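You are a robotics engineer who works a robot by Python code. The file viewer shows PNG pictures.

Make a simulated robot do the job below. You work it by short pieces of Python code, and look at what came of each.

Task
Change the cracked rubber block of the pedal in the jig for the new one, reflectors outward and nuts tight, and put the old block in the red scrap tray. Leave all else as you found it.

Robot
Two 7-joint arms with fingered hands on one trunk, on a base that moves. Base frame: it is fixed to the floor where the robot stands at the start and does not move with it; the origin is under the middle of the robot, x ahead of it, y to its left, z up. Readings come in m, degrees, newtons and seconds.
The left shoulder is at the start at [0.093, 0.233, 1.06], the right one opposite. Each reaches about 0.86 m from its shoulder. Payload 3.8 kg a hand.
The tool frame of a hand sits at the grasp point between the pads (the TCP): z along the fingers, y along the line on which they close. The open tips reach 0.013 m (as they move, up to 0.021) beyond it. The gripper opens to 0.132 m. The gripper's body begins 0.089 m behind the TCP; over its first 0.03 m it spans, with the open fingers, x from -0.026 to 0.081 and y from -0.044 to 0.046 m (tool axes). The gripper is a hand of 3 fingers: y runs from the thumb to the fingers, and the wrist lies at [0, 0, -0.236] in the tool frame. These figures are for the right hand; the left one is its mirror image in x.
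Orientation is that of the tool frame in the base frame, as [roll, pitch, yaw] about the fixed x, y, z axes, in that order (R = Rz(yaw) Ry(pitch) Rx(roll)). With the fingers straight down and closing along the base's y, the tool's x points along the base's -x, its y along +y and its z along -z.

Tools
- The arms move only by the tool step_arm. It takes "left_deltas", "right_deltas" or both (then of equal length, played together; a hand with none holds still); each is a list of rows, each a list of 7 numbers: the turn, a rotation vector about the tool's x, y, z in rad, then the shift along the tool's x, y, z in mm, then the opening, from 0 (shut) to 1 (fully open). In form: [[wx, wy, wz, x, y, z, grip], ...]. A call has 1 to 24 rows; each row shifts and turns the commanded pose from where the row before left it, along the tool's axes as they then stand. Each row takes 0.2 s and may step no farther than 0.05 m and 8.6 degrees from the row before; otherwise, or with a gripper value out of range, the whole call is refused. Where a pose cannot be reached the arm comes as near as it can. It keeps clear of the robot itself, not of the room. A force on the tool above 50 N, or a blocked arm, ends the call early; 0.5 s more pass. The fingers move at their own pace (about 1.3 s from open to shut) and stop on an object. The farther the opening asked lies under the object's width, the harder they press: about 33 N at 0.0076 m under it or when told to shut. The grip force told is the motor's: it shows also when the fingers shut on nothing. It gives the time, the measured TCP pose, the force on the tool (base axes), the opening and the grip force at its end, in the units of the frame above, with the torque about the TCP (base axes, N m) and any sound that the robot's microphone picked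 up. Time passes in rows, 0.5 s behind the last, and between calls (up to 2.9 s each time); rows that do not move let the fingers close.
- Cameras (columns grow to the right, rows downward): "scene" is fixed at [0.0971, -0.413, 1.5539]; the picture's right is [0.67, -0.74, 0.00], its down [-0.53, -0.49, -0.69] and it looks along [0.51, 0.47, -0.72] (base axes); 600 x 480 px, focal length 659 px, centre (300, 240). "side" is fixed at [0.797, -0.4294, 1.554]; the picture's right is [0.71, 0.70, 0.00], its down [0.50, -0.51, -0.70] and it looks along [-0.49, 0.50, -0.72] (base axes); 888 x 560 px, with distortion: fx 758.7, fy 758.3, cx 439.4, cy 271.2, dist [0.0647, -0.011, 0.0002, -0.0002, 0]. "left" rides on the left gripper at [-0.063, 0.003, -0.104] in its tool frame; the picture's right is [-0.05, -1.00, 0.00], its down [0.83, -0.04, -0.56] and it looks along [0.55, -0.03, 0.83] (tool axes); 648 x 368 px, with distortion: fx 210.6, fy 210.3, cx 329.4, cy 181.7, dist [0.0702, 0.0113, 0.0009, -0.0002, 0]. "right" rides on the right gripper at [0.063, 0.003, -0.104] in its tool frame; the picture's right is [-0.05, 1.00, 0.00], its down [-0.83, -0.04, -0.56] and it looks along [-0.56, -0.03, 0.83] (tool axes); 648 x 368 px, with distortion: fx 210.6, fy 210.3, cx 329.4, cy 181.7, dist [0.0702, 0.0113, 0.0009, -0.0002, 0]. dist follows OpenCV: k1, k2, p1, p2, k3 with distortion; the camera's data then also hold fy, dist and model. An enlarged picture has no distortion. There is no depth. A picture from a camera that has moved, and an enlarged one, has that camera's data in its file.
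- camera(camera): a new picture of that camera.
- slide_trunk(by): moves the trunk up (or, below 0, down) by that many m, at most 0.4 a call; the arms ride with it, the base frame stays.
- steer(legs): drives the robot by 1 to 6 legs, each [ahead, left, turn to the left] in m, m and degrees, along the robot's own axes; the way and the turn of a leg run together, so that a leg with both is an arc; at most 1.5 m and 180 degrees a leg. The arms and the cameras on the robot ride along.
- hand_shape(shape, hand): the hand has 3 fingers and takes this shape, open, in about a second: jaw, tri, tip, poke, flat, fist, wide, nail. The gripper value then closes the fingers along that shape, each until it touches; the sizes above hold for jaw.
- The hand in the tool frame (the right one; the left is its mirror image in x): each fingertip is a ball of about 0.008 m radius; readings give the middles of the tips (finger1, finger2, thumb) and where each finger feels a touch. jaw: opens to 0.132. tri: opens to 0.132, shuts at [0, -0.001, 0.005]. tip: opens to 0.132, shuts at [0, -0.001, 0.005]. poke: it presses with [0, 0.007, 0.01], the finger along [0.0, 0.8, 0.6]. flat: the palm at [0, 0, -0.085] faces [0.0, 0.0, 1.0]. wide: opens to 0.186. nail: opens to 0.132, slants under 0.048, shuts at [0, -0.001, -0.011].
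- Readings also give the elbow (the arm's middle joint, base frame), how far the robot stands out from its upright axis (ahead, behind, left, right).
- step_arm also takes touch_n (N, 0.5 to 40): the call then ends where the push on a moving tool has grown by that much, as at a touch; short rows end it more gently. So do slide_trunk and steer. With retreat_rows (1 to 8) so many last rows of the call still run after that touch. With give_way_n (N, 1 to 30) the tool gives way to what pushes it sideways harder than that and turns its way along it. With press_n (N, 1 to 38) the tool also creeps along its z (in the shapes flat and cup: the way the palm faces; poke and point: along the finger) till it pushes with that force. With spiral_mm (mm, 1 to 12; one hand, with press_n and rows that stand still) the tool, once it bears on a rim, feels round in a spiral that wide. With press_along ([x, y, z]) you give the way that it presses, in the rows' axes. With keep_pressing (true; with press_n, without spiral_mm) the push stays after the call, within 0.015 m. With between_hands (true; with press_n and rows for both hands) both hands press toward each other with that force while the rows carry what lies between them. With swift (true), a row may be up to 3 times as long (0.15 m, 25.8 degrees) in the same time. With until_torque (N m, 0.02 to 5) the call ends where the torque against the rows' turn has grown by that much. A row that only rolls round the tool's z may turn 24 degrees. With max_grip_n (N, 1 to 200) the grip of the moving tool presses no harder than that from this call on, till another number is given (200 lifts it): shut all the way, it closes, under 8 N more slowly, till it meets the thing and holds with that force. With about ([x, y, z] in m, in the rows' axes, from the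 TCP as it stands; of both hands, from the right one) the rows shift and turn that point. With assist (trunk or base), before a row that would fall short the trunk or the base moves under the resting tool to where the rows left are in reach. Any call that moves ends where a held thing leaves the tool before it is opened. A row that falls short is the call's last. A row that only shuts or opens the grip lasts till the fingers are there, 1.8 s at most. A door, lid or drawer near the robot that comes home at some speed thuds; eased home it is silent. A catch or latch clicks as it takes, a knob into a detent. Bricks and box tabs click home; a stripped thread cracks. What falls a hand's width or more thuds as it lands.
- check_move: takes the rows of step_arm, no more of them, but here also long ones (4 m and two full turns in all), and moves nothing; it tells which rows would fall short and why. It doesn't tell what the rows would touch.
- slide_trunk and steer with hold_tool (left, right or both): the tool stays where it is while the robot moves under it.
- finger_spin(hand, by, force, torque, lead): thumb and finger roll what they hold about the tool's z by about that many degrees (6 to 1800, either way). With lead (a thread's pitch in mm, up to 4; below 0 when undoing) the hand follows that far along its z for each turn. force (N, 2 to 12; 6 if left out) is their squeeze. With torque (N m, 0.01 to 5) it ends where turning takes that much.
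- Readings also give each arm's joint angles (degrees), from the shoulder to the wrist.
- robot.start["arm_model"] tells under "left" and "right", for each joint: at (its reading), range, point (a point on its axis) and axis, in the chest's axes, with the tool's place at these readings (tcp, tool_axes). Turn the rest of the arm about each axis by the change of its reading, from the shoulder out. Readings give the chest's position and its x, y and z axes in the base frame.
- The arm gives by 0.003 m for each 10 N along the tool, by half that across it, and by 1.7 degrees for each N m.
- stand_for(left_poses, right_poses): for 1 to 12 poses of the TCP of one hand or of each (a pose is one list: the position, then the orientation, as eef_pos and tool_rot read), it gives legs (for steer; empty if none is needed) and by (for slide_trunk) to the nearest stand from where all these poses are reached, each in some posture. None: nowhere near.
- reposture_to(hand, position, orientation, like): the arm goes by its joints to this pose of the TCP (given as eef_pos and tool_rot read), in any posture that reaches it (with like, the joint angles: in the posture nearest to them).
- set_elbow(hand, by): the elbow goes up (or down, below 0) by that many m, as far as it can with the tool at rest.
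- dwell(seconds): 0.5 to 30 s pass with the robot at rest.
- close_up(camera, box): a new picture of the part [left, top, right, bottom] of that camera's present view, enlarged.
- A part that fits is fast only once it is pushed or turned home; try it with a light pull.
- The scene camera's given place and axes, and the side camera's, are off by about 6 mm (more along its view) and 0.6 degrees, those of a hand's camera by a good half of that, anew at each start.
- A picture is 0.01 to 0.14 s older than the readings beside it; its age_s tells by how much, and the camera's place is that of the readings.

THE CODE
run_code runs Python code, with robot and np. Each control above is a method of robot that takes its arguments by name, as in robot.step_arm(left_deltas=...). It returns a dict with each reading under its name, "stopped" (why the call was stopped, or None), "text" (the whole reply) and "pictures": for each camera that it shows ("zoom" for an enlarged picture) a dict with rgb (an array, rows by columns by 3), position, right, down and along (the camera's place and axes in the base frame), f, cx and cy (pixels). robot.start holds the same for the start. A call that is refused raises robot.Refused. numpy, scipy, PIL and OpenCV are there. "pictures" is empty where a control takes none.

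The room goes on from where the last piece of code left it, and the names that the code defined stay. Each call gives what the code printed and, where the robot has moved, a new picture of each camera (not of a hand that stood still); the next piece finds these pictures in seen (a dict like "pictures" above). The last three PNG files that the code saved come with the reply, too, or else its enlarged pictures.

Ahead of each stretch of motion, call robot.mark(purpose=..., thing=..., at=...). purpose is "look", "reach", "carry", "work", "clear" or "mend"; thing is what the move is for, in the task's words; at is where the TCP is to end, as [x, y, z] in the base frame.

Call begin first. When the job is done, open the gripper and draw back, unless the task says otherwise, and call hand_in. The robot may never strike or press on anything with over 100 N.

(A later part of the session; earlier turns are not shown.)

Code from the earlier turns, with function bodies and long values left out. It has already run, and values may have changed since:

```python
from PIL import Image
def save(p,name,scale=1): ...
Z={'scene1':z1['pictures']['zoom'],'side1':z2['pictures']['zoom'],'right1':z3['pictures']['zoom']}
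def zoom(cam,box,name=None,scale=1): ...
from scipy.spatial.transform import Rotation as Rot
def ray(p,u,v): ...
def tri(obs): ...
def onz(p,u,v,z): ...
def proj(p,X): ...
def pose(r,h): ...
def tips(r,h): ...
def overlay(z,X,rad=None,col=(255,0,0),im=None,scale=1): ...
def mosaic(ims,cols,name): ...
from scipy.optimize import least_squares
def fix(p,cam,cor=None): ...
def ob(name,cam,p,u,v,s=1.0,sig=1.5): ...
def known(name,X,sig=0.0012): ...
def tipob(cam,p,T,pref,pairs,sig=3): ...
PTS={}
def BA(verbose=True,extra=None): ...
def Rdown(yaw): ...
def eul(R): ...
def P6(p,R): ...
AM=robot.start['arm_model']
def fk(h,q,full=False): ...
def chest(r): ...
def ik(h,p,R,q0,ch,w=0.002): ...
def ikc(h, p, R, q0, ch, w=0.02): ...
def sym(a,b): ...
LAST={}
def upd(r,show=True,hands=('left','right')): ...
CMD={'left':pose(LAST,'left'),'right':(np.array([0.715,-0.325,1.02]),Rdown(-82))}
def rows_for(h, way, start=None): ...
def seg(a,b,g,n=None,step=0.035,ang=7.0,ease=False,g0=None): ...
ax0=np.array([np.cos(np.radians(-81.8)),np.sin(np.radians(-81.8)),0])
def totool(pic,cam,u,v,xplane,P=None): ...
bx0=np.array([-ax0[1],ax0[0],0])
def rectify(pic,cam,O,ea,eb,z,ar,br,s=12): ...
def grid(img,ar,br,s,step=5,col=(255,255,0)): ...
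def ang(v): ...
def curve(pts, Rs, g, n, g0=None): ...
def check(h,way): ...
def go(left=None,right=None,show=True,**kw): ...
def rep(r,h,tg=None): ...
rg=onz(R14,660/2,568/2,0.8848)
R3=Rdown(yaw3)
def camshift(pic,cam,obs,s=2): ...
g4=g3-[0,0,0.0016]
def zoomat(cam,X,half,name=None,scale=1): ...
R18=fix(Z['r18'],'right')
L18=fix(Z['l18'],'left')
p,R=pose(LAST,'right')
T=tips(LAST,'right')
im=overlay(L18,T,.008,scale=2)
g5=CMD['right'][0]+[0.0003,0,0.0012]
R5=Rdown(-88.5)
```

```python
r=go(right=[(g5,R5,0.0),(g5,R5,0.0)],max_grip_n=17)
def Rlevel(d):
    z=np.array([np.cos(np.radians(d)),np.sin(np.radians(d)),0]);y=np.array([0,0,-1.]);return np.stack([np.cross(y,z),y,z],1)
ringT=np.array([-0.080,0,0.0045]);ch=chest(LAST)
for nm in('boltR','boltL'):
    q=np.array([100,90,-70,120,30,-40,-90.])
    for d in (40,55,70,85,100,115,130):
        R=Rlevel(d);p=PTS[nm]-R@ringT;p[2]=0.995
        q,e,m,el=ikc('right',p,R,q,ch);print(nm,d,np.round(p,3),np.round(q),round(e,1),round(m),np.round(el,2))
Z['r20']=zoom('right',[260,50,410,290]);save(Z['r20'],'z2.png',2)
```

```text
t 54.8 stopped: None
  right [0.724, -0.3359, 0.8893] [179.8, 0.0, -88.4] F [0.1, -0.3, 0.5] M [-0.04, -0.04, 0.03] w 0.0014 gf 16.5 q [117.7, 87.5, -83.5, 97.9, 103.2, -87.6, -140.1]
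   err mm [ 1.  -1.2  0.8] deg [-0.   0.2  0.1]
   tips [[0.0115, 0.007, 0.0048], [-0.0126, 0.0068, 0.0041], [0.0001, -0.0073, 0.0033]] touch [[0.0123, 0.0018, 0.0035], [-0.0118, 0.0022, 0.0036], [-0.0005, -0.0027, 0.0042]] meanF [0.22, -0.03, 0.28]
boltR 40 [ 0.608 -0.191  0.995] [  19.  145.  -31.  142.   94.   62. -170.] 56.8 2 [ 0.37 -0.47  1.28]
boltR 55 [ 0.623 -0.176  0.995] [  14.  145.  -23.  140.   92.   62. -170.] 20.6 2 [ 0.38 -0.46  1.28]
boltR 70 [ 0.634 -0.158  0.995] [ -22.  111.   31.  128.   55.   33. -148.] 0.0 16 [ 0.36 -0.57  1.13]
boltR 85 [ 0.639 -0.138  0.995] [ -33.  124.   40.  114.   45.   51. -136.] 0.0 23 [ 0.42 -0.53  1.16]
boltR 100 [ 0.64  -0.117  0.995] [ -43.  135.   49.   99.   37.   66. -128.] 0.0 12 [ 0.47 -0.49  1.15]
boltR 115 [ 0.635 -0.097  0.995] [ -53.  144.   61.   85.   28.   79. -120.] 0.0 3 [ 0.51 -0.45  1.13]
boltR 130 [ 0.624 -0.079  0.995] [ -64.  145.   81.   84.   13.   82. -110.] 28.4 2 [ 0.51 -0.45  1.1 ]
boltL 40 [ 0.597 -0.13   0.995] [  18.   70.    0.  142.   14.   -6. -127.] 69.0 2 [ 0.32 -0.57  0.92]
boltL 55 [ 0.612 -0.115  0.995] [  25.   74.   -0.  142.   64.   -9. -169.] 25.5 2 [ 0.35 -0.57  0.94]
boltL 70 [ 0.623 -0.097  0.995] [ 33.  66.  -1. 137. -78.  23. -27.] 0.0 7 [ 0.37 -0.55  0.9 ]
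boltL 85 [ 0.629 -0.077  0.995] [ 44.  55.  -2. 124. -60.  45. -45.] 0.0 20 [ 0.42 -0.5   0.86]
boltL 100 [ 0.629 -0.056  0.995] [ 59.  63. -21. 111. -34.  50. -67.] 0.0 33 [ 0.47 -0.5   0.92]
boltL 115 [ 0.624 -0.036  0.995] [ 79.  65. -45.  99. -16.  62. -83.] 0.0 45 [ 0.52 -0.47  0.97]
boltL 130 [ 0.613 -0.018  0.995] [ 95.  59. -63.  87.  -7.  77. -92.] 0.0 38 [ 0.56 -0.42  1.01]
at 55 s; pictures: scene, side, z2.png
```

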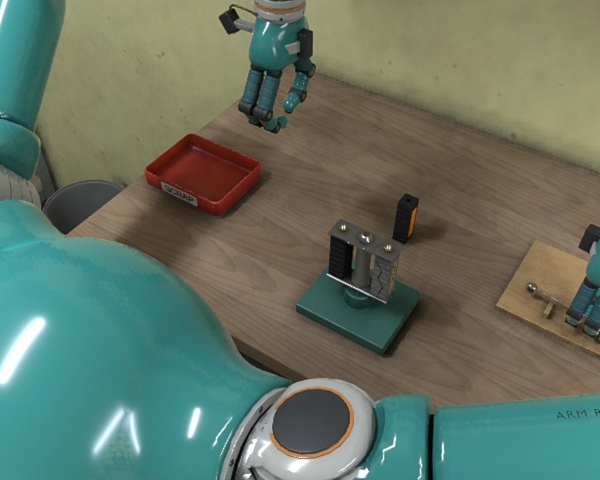

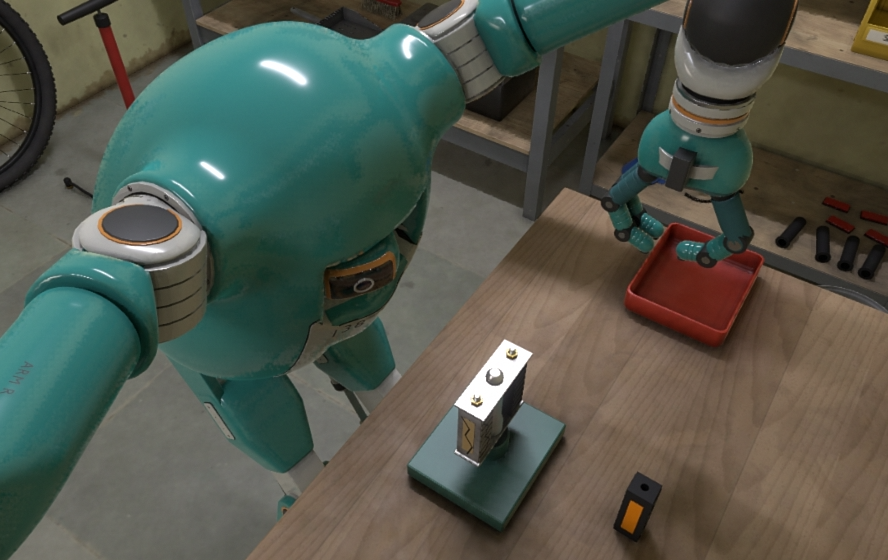

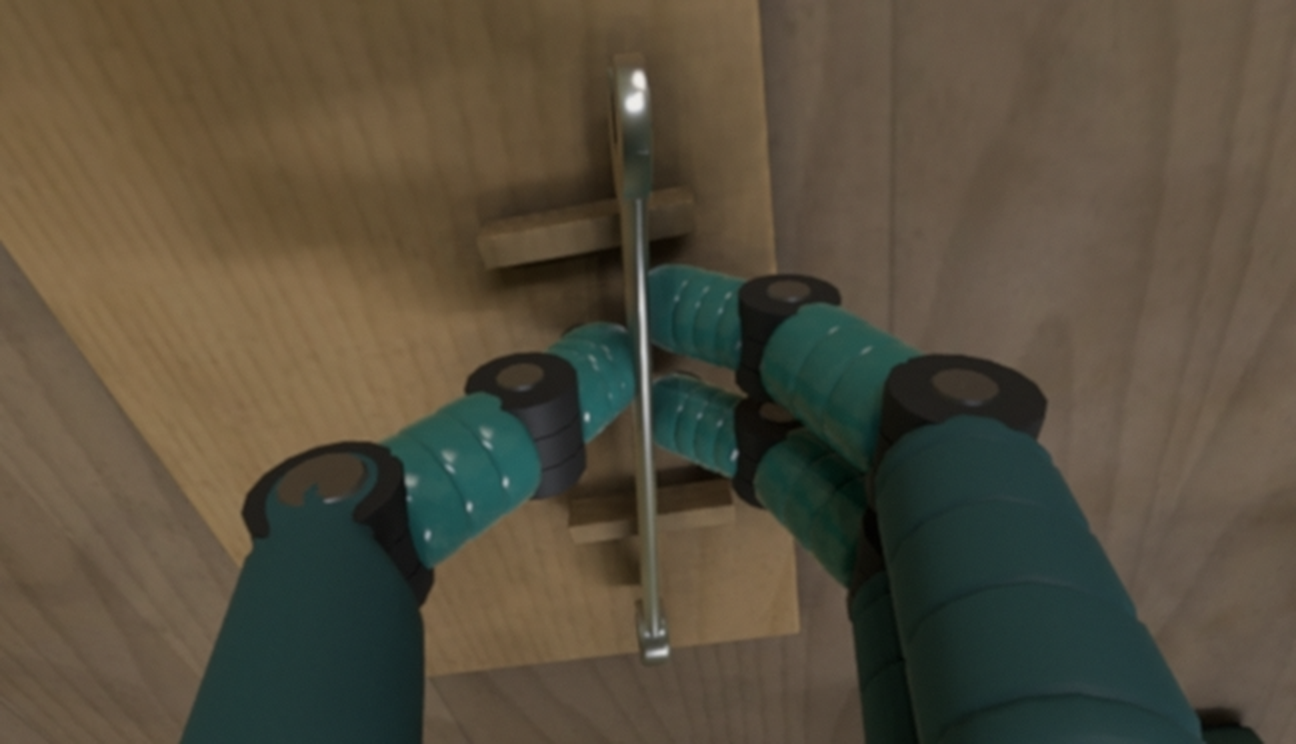

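```python
ex,ey=np.array([1.,0,0]),np.array([0,1.,0])
Z['ped_d']=zoom('side',[445,335,545,420]);Z['ped_s']=zoom('scene',[325,212,410,268])
ims=[]
for nm in('boltR','boltL'):
    for k,c in(('ped_d','side'),('ped_s','scene')):
        ims.append(grid(rectify(Z[k],c,PTS[nm],ex,ey,0.995,(-12,12),(-12,12),20),(-12,12),(-12,12),20))
mosaic(ims,2,'z1.png')
ims=[]
for k,c,O,z in(('r3b','right',np.array([0.7148,-0.2644,0]),0.8853),('s3','scene',np.array([0.7148,-0.2644,0]),0.8853),('ring','right',np.array([0.7148,-0.2644,0]),0.8853),('s14','scene',rg,0.8853)):
    ims.append(grid(rectify(Z[k],c,O,ax0,bx0,z,(-12,12),(-12,12),20),(-12,12),(-12,12),20))
mosaic(ims,2,'z2.png')
Image.fromarray(Z['s8']['rgb'][130:230,225:325]).resize((900,900),Image.BICUBIC).save('z3.png')
```

```text
at 55 s; pictures: z1.png, z2.png, z3.png
```

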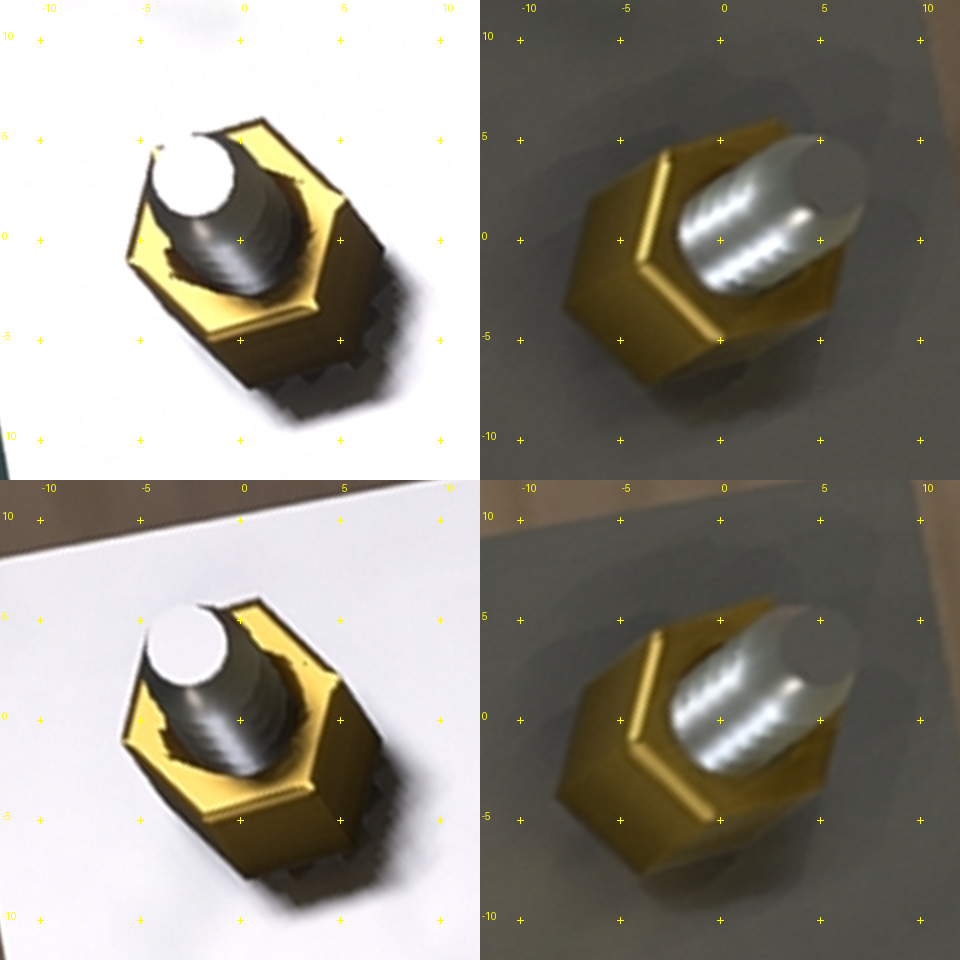

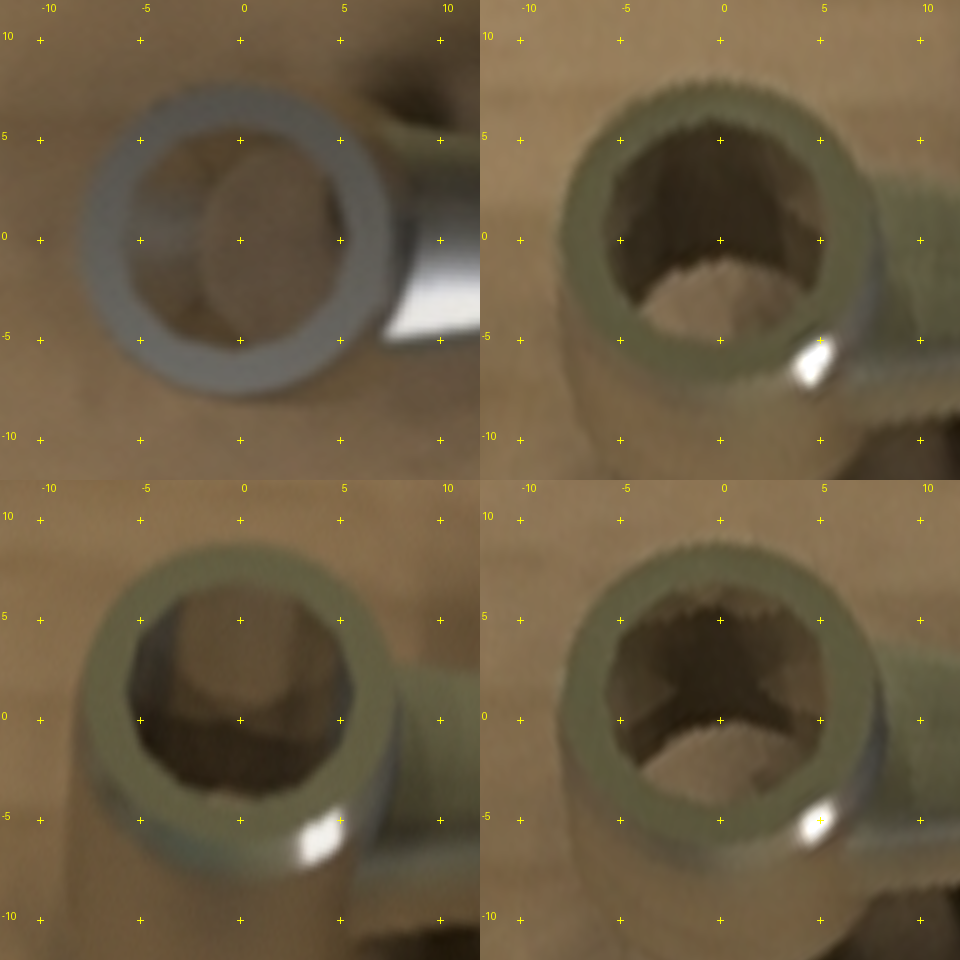

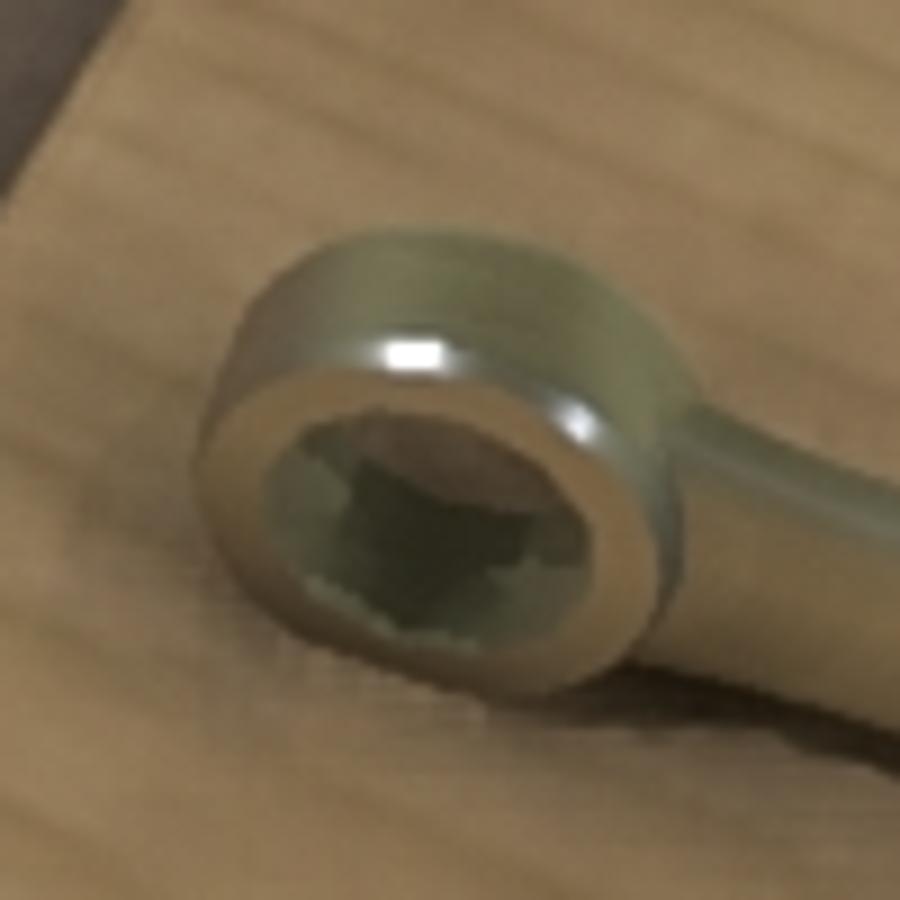

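```python
def simpath(h,way,q=None,ch=None,every=2):
    q=np.array(LAST[h+'_joint angles'],float) if q is None else q;ch=chest(LAST) if ch is None else ch
    for i,(p,R,g) in enumerate(way):
        q,e=ik(h,p,R,q,ch,w=0.02)
        if i%every==0 or i==len(way)-1:
            pts=fk(h,q,True)[2];print(i,np.round(p,3),np.round(q),round(e,1),'elbow',np.round(ch[0]+ch[1]@pts[3],2),'wrist',np.round(ch[0]+ch[1]@pts[5],2))
    return q
Rh=Rlevel(76);ph=PTS['boltR']-Rh@ringT;ph[2]=1.02
a=(g5+[0,0,0.03],R5)
w=seg(CMD['right'],a,0,n=2)+curve([a[0],a[0]+[0.03,0.01,0.07],ph+[0.06,-0.03,0.03],ph],(R5,Rh),0,20)
simpath('right',w)
print(check('right',w))
```

```text
0 [ 0.723 -0.335  0.904] [ 119.   88.  -83.   98.  104.  -89. -140.] 0.0 elbow [ 0.48 -0.51  1.14] wrist [ 0.72 -0.33  1.14]
2 [ 0.727 -0.332  0.929] [ 120.   90.  -81.   99.  105.  -88. -143.] 0.0 elbow [ 0.47 -0.52  1.14] wrist [ 0.71 -0.34  1.16]
4 [ 0.731 -0.322  0.949] [ 120.   95.  -78.  103.  107.  -81. -150.] 0.0 elbow [ 0.45 -0.53  1.14] wrist [ 0.69 -0.36  1.18]
6 [ 0.731 -0.306  0.968] [ 119.  100.  -77.  107.  110.  -72. -156.] 0.0 elbow [ 0.42 -0.55  1.15] wrist [ 0.66 -0.37  1.18]
8 [ 0.726 -0.285  0.985] [ 118.  104.  -76.  112.  113.  -62. -163.] 0.0 elbow [ 0.4  -0.55  1.15] wrist [ 0.64 -0.38  1.18]
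10 [ 0.719 -0.262  1.   ] [  95.  108.  -52.  116.  118.  -53. -170.] 0.3 elbow [ 0.38 -0.56  1.14] wrist [ 0.62 -0.39  1.17]
12 [ 0.708 -0.238  1.012] [  44.   93.    8.  117.  110.  -58. -170.] 0.0 elbow [ 0.39 -0.57  1.06] wrist [ 0.6  -0.39  1.16]
14 [ 0.695 -0.213  1.021] [  54.   57.   22.  122.   91.  -85. -170.] 0.4 elbow [ 0.45 -0.5   0.9 ] wrist [ 0.59 -0.39  1.14]
16 [ 0.68  -0.19   1.027] [  51.   53.   23.  128.   90.  -80. -170.] 17.4 elbow [ 0.45 -0.49  0.87] wrist [ 0.57 -0.38  1.12]
18 [ 0.663 -0.171  1.028] [  43.   61.   19.  135.   90.  -59. -170.] 36.8 elbow [ 0.41 -0.53  0.89] wrist [ 0.54 -0.36  1.1 ]
20 [ 0.646 -0.156  1.024] [  -2.  110.   21.  125.   36.   30. -120.] 0.0 elbow [ 0.36 -0.57  1.13] wrist [ 0.58 -0.38  1.04]
21 [ 0.637 -0.15   1.02 ] [ -10.  115.   23.  124.   48.   38. -136.] 0.0 elbow [ 0.38 -0.56  1.15] wrist [ 0.58 -0.38  1.02]
right hand would fall short: row 16, 17, 18, 19, 20, 21, 22 (row 16: joint 7 at its end (1 is at the shoulder); short by 0.004 m and 2.0 degrees; another posture of the arm reaches the last pose; with assist the robot looks for a place from which the rows are in reach)
right fingertips at the last pose, as now bent (base frame): [[0.65, -0.149, 1.014], [0.626, -0.144, 1.013], [0.637, -0.148, 1.029]]
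at 55 s; pictures: scene, side
```

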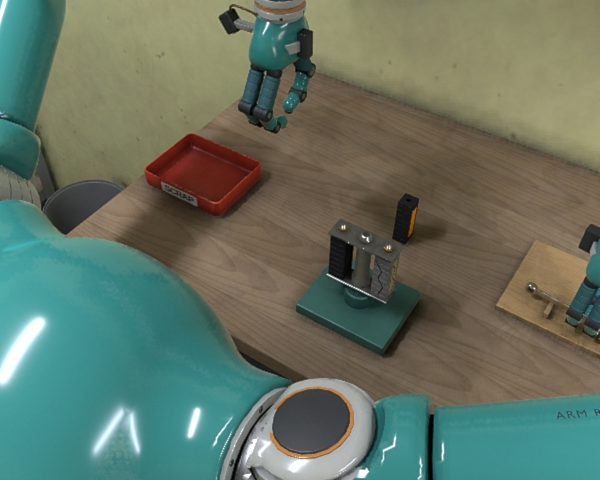

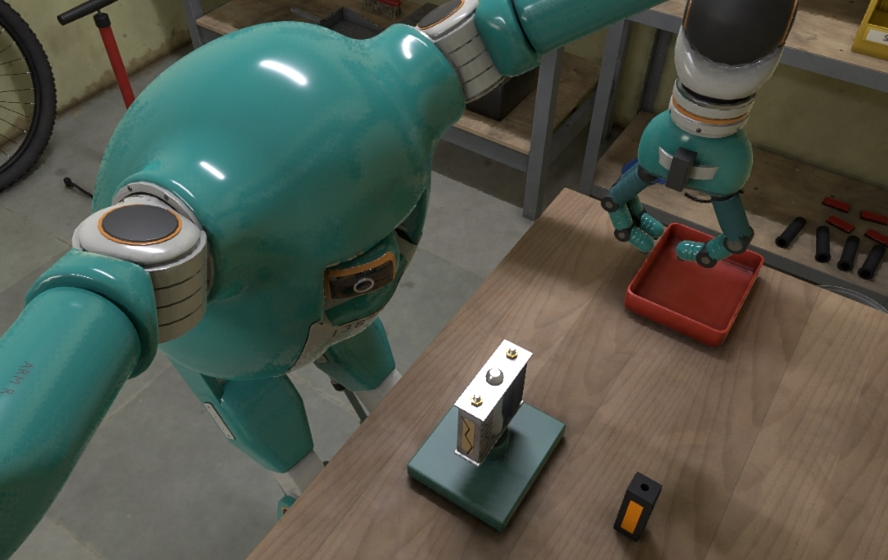

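```python
def ike(h,p,R,q0,ch,ez):
    cp_,cR_=ch;pt=cR_.T@(np.array(p)-cp_);Rt=cR_.T@R
    lo,hi=np.array(AM[h]['range']).T
    def f(q):
        a,B,pts,_=fk(h,q,True);return np.concatenate([(a-pt)*1000,Rot.from_matrix(B@Rt.T).as_rotvec()*200,[((cp_+cR_@pts[3])[2]-ez)*100]])
    s=least_squares(f,np.clip(q0,lo+2.1,hi-2.1),bounds=(lo+2,hi-2));return s.x,np.linalg.norm(s.fun)
ch=chest(LAST)
for ez in(0.96,1.0,1.04,1.08):
    for d,nm in((76,'boltR'),(120,'boltR'),(76,'boltL'),(120,'boltL')):
        R=Rlevel(d);p=PTS[nm]-R@ringT;p[2]=0.995
        print(ez,d,nm,*[np.round(x,0) for x in ike('right',p,R,np.array([70,80,-40,120,0,40,-85.]),ch,ez)])
qg,e=ike('right',ph,Rh,np.array([70,80,-40,120,0,40,-85.]),ch,1.02);print(qg,e)
qa,_=ik('right',g5+[0,0,0.06],R5,LAST['right_joint angles'],ch,w=0.02)
for s in np.linspace(0,1,11):
    p,R,pts,_=fk('right',qa+(qg-qa)*s,True);print(round(s,1),np.round(ch[0]+ch[1]@p,3),'z',np.round((ch[1]@R)[:,2],2),'ring',np.round(ch[0]+ch[1]@(p+R@ringT),3),'elbow',np.round(ch[0]+ch[1]@pts[3],2))
```

```text
0.96 76 boltR [ 26.  78.   3. 126. -26.  30. -74.] 0.0
0.96 120 boltR [ 75.  64. -37.  92. -18.  77. -81.] 0.0
0.96 76 boltL [ 40.  78. -12. 132. -38.  18. -63.] 0.0
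0.96 120 boltL [ 80.  60. -43.  95. -19.  68. -81.] 0.0
1.0 76 boltR [ 26.  86.  -1. 126.  -8.  28. -90.] 0.0
1.0 120 boltR [ 83.  70. -52.  92.  -8.  75. -90.] 0.0
1.0 76 boltL [ 45.  85. -20. 132.  -9.  14. -90.] 0.0
1.0 120 boltL [ 88.  65. -57.  95.  -9.  66. -90.] 0.0
1.04 76 boltR [  28.   93.   -7.  126.   11.   28. -108.] 0.0
1.04 120 boltR [ 94.  74. -69.  92.   1.  75. -99.] 0.0
1.04 76 boltL [  53.   92.  -33.  133.   25.   15. -122.] 0.0
1.04 120 boltL [ 98.  69. -72.  95.   2.  66. -99.] 0.0
1.08 76 boltR [  35.  101.  -19.  126.   29.   31. -124.] 0.0
1.08 120 boltR [ 107.   76.  -88.   92.   10.   75. -108.] 0.0
1.08 76 boltL [  73.   97.  -57.  134.   47.   20. -144.] 0.0
1.08 120 boltL [ 110.   70.  -90.   95.   12.   67. -109.] 0.0
[ 26.0939  88.9321   1.8696 126.307   -4.452   27.1688 -89.1743] 5.262727767910643e-12
0.0 [ 0.723 -0.335  0.949] z [ 0.  0. -1.] ring [ 0.721 -0.255  0.944] elbow [ 0.48 -0.51  1.15]
0.1 [ 0.774 -0.325  0.927] z [ 0.24  0.03 -0.97] ring [ 0.776 -0.245  0.925] elbow [ 0.48 -0.51  1.13]
0.2 [ 0.818 -0.313  0.921] z [ 0.46  0.08 -0.89] ring [ 0.822 -0.233  0.926] elbow [ 0.48 -0.52  1.11]
0.3 [ 0.852 -0.297  0.93 ] z [ 0.64  0.16 -0.75] ring [ 0.853 -0.218  0.942] elbow [ 0.47 -0.53  1.09]
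0.4 [ 0.871 -0.278  0.951] z [ 0.78  0.26 -0.57] ring [ 0.864 -0.201  0.969] elbow [ 0.46 -0.54  1.07]
0.5 [ 0.872 -0.257  0.979] z [ 0.85  0.37 -0.38] ring [ 0.854 -0.182  1.001] elbow [ 0.45 -0.55  1.05]
0.6 [ 0.854 -0.232  1.007] z [ 0.84  0.51 -0.2 ] ring [ 0.823 -0.162  1.031] elbow [ 0.44 -0.55  1.04]
0.7 [ 0.819 -0.207  1.03 ] z [ 0.76  0.64 -0.05] ring [ 0.773 -0.145  1.051] elbow [ 0.42 -0.56  1.03]
0.8 [ 0.768 -0.183  1.042] z [0.63 0.78 0.05] ring [ 0.709 -0.13   1.057] elbow [ 0.4  -0.57  1.02]
0.9 [ 0.705 -0.163  1.039] z [0.45 0.89 0.06] ring [ 0.636 -0.123  1.046] elbow [ 0.38 -0.58  1.02]
1.0 [ 0.637 -0.15   1.02 ] z [ 0.24  0.97 -0.  ] ring [ 0.56  -0.127  1.02 ] elbow [ 0.36 -0.58  1.02]
at 55 s; pictures: none, as the robot has not moved
```

```python
def jointway(h,qa,qb,n,g,ch,lift=0.0,endp=None):
    out=[]
    for s in np.arange(1,n+1)/n:
        p,R=fk(h,qa+(qb-qa)*s);out.append([ch[0]+ch[1]@p+[0,0,lift*np.sin(np.pi*s)],ch[1]@R,g])
    return out
def ortho(R):
    U,_,Vt=np.linalg.svd(R);return U@Vt
def maxstep(h,w):
    rs=np.array(rows_for(h,w));return np.degrees(np.linalg.norm(rs[:,:3],axis=1)).max(),np.linalg.norm(rs[:,3:6],axis=1).max()
a=(g5+[0,0,0.06],R5)
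jw=jointway('right',qa,qg,21,0,ch,lift=0.045)
for i,x in enumerate(jw):
    x[1]=ortho(x[1]);x[0][0]-=0.04*np.sin(np.pi*(i+1)/21)
jw[-1]=[ph,Rh,0]
w=seg(CMD['right'],a,0,n=3)+[tuple(x) for x in jw]
print(maxstep('right',w));simpath('right',w)
print(check('right',w))
```

```text
(np.float64(6.703891349987972), np.float64(32.833564292701936))
0 [ 0.723 -0.335  0.908] [ 120.   88.  -83.   97.  104.  -90. -140.] 0.0 elbow [ 0.48 -0.51  1.14] wrist [ 0.72 -0.33  1.14]
2 [ 0.723 -0.335  0.948] [ 123.   88.  -81.   95.  106.  -95. -141.] 0.0 elbow [ 0.48 -0.51  1.15] wrist [ 0.72 -0.33  1.18]
4 [ 0.76  -0.326  0.941] [ 122.   90.  -80.  100.   98.  -83. -135.] 0.0 elbow [ 0.47 -0.51  1.14] wrist [ 0.71 -0.33  1.17]
6 [ 0.792 -0.314  0.947] [ 119.   92.  -80.  105.   90.  -70. -129.] 0.0 elbow [ 0.46 -0.52  1.14] wrist [ 0.69 -0.33  1.16]
8 [ 0.817 -0.3    0.963] [ 117.   95.  -79.  110.   80.  -58. -123.] 0.0 elbow [ 0.45 -0.53  1.14] wrist [ 0.67 -0.33  1.15]
10 [ 0.831 -0.282  0.988] [ 114.   98.  -78.  115.   69.  -45. -115.] 0.0 elbow [ 0.43 -0.54  1.14] wrist [ 0.65 -0.34  1.13]
12 [ 0.833 -0.262  1.017] [ 111.  101.  -76.  119.   55.  -33. -105.] 0.0 elbow [ 0.42 -0.55  1.13] wrist [ 0.64 -0.34  1.12]
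14 [ 0.822 -0.239  1.043] [104. 103. -72. 122.  34. -22. -90.] 0.0 elbow [ 0.41 -0.56  1.13] wrist [ 0.62 -0.35  1.1 ]
16 [ 0.798 -0.216  1.062] [ 86. 104. -56. 124.  -2. -13. -59.] 0.0 elbow [ 0.4  -0.56  1.12] wrist [ 0.61 -0.36  1.08]
18 [ 0.761 -0.192  1.07 ] [ 45.  97. -12. 124. -30.  -5. -42.] 0.0 elbow [ 0.39 -0.57  1.07] wrist [ 0.6  -0.36  1.07]
20 [ 0.716 -0.17   1.062] [ 34.  85.   2. 125. -34.  10. -50.] 0.0 elbow [ 0.38 -0.58  1.  ] wrist [ 0.59 -0.37  1.05]
22 [ 0.664 -0.155  1.038] [ 30.  77.   7. 126. -35.  25. -58.] 0.0 elbow [ 0.37 -0.57  0.96] wrist [ 0.58 -0.38  1.03]
23 [ 0.637 -0.15   1.02 ] [ 28.  76.   8. 126. -35.  32. -62.] 0.0 elbow [ 0.36 -0.57  0.95] wrist [ 0.58 -0.38  1.02]
every row is in reach
right fingertips at the last pose, as now bent (base frame): [[0.65, -0.149, 1.013], [0.626, -0.144, 1.013], [0.638, -0.148, 1.028]]
at 55 s; pictures: scene, side
```

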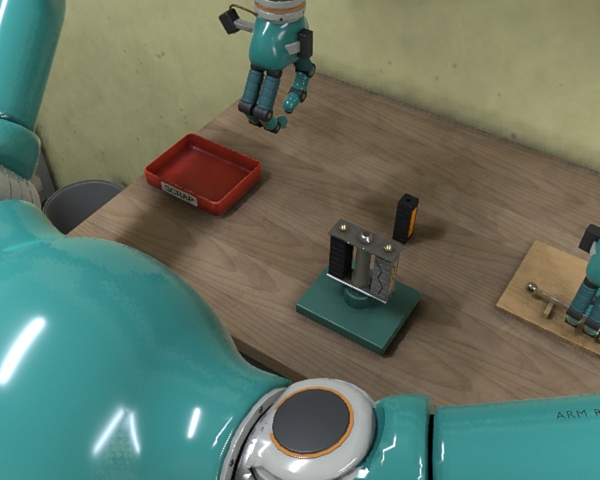

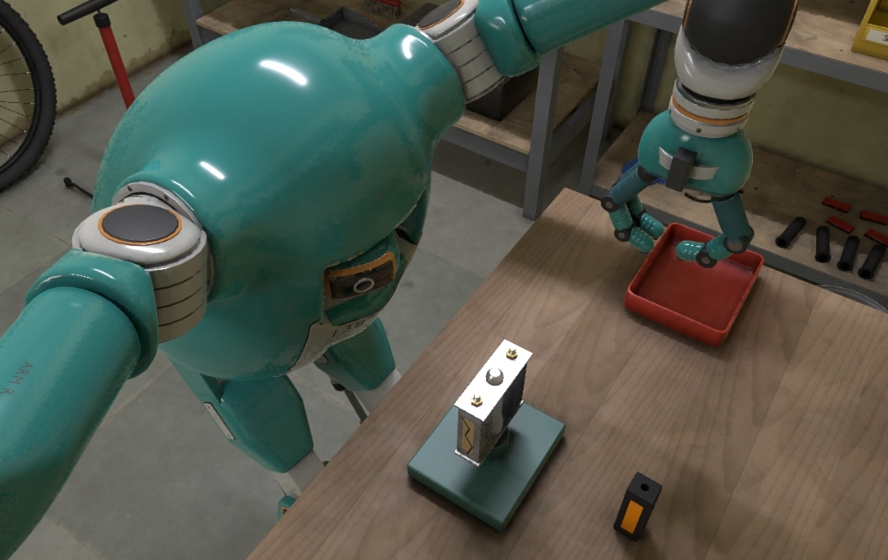

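```python
SP_HOME=(g5.copy(),R5.copy());W_OUT=list(w)
robot.mark(purpose='carry',thing='spanner',at=[float(x) for x in ph])
r=go(right=w);print(r['right_elbow'])
def look3(X,hs=(35,45,45),names=('s','d','r'),cam='right'):
    out={}
    out['scene']=zoomat('scene',X,hs[0],'z1.png',1.5);out['side']=zoomat('side',X,hs[1],'z2.png',1.3);out[cam]=zoomat(cam,X,hs[2],'z3.png',2)
    return out
V=look3(np.array([0.61,-0.14,1.015]),(75,110,120))
```

```text
t 60.4 stopped: None
  right [0.6351, -0.1518, 1.0195] [-90.2, 0.0, -14.0] F [-0.3, -0.4, -0.3] M [0.02, 0.04, -0.02] w 0.0014 gf 17.1 q [31.9, 61.2, 14.1, 126.9, -55.6, 43.7, -43.3]
   err mm [-1.6 -1.6 -0.5] deg [-0.2  0.  -0. ]
   tips [[0.0115, 0.007, 0.0048], [-0.0126, 0.0068, 0.0041], [0.0001, -0.0073, 0.0033]] touch [[0.0127, 0.0025, 0.0038], [-0.0118, 0.002, 0.0038], [0.0004, -0.0024, 0.0041]] meanF None
[0.3662, -0.5385, 0.8778]
at 60 s; pictures: scene, right, side, z1.png, z2.png, z3.png
```

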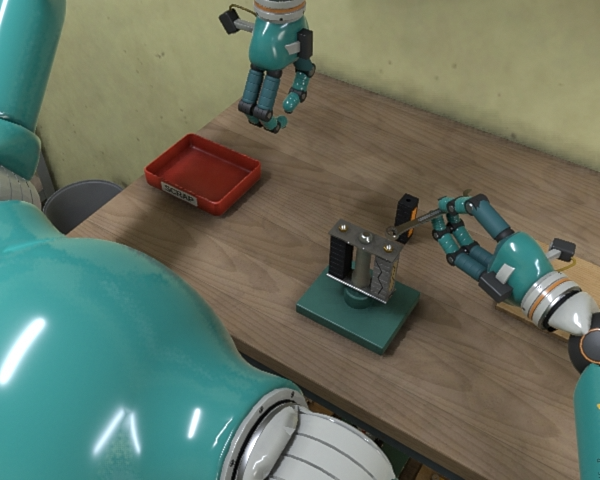

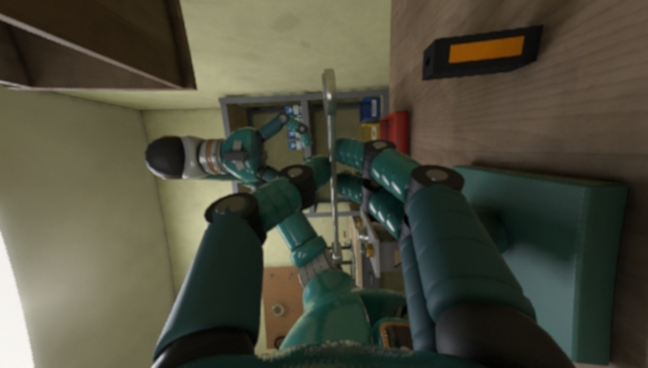

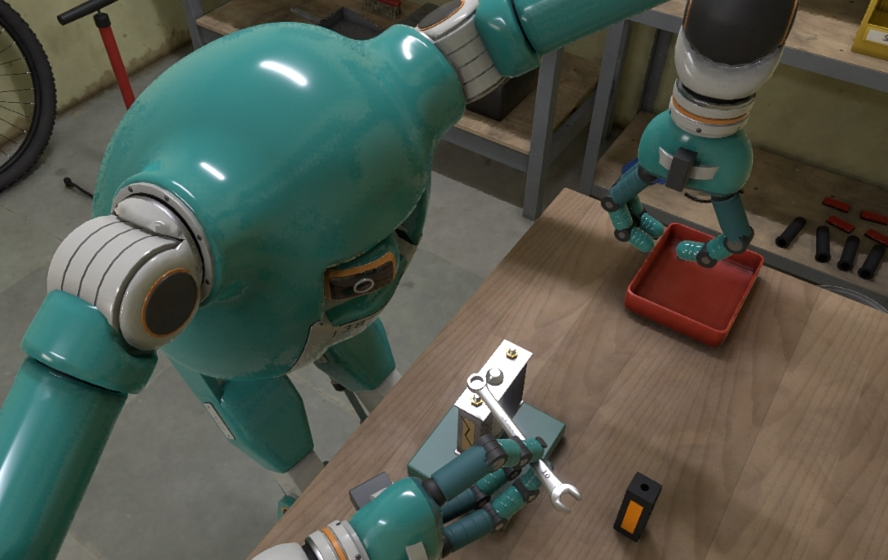

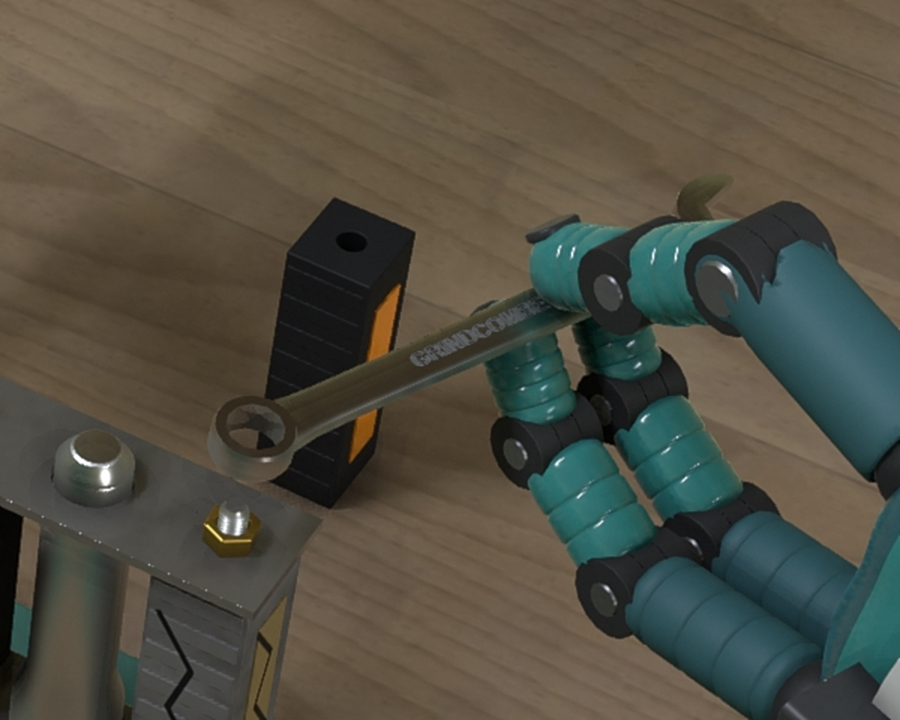

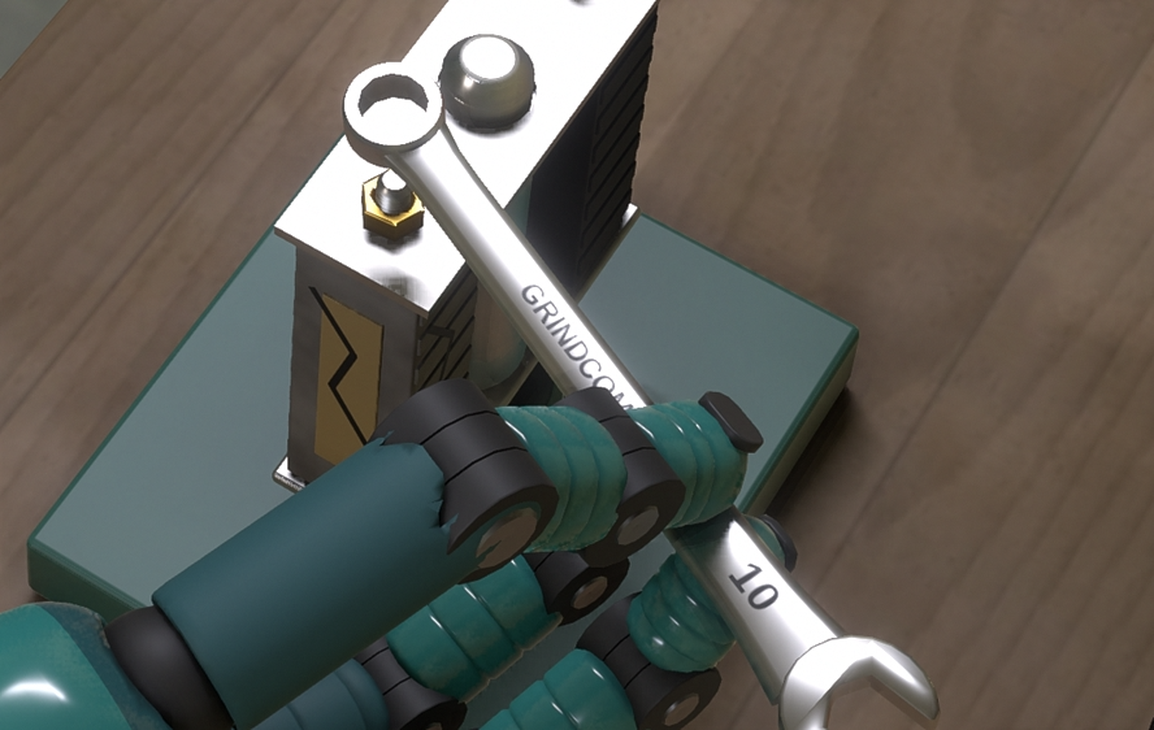

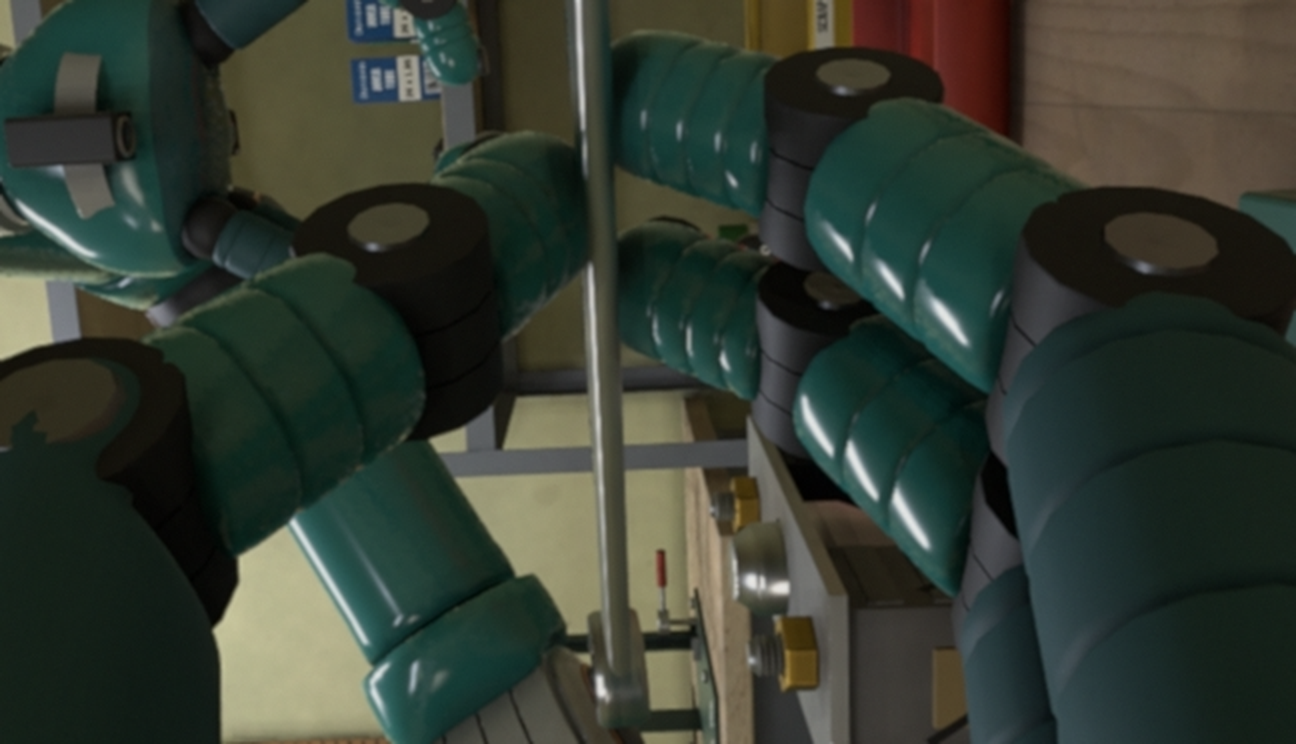

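```python
r=upd(robot.set_elbow(hand='right',by=0.14),False);rep(r,'right',CMD['right']);print(r['right_elbow'],r['stopped'])
Xr=np.array([0.559,-0.127,1.012])
V={'scene':zoomat('scene',Xr,22,'z1.png',1.5),'side':zoomat('side',Xr,38,'z2.png',1.3),'right':zoomat('right',Xr,40,'z3.png',2)}
```

```text
right [0.6354, -0.1519, 1.0194] [-90.2, 0.1, -14.1] F [0.0, 0.2, -0.5] M [-0.03, -0.01, -0.01] w 0.0014 gf 16.5 q [24.9, 88.5, 3.6, 126.4, -6.1, 27.5, -87.3]
   err mm [-1.3 -1.7 -0.6] deg [-0.2  0.1 -0.1]
   tips [[0.0115, 0.007, 0.0048], [-0.0126, 0.0068, 0.0041], [0.0001, -0.0073, 0.0033]] touch [[0.0121, 0.0024, 0.0037], [-0.013, 0.0018, 0.0043], [0.0, -0.0024, 0.0046]] meanF None
[0.3602, -0.586, 1.0175] None
at 62 s; pictures: scene, side, z1.png, z2.png, z3.png
```

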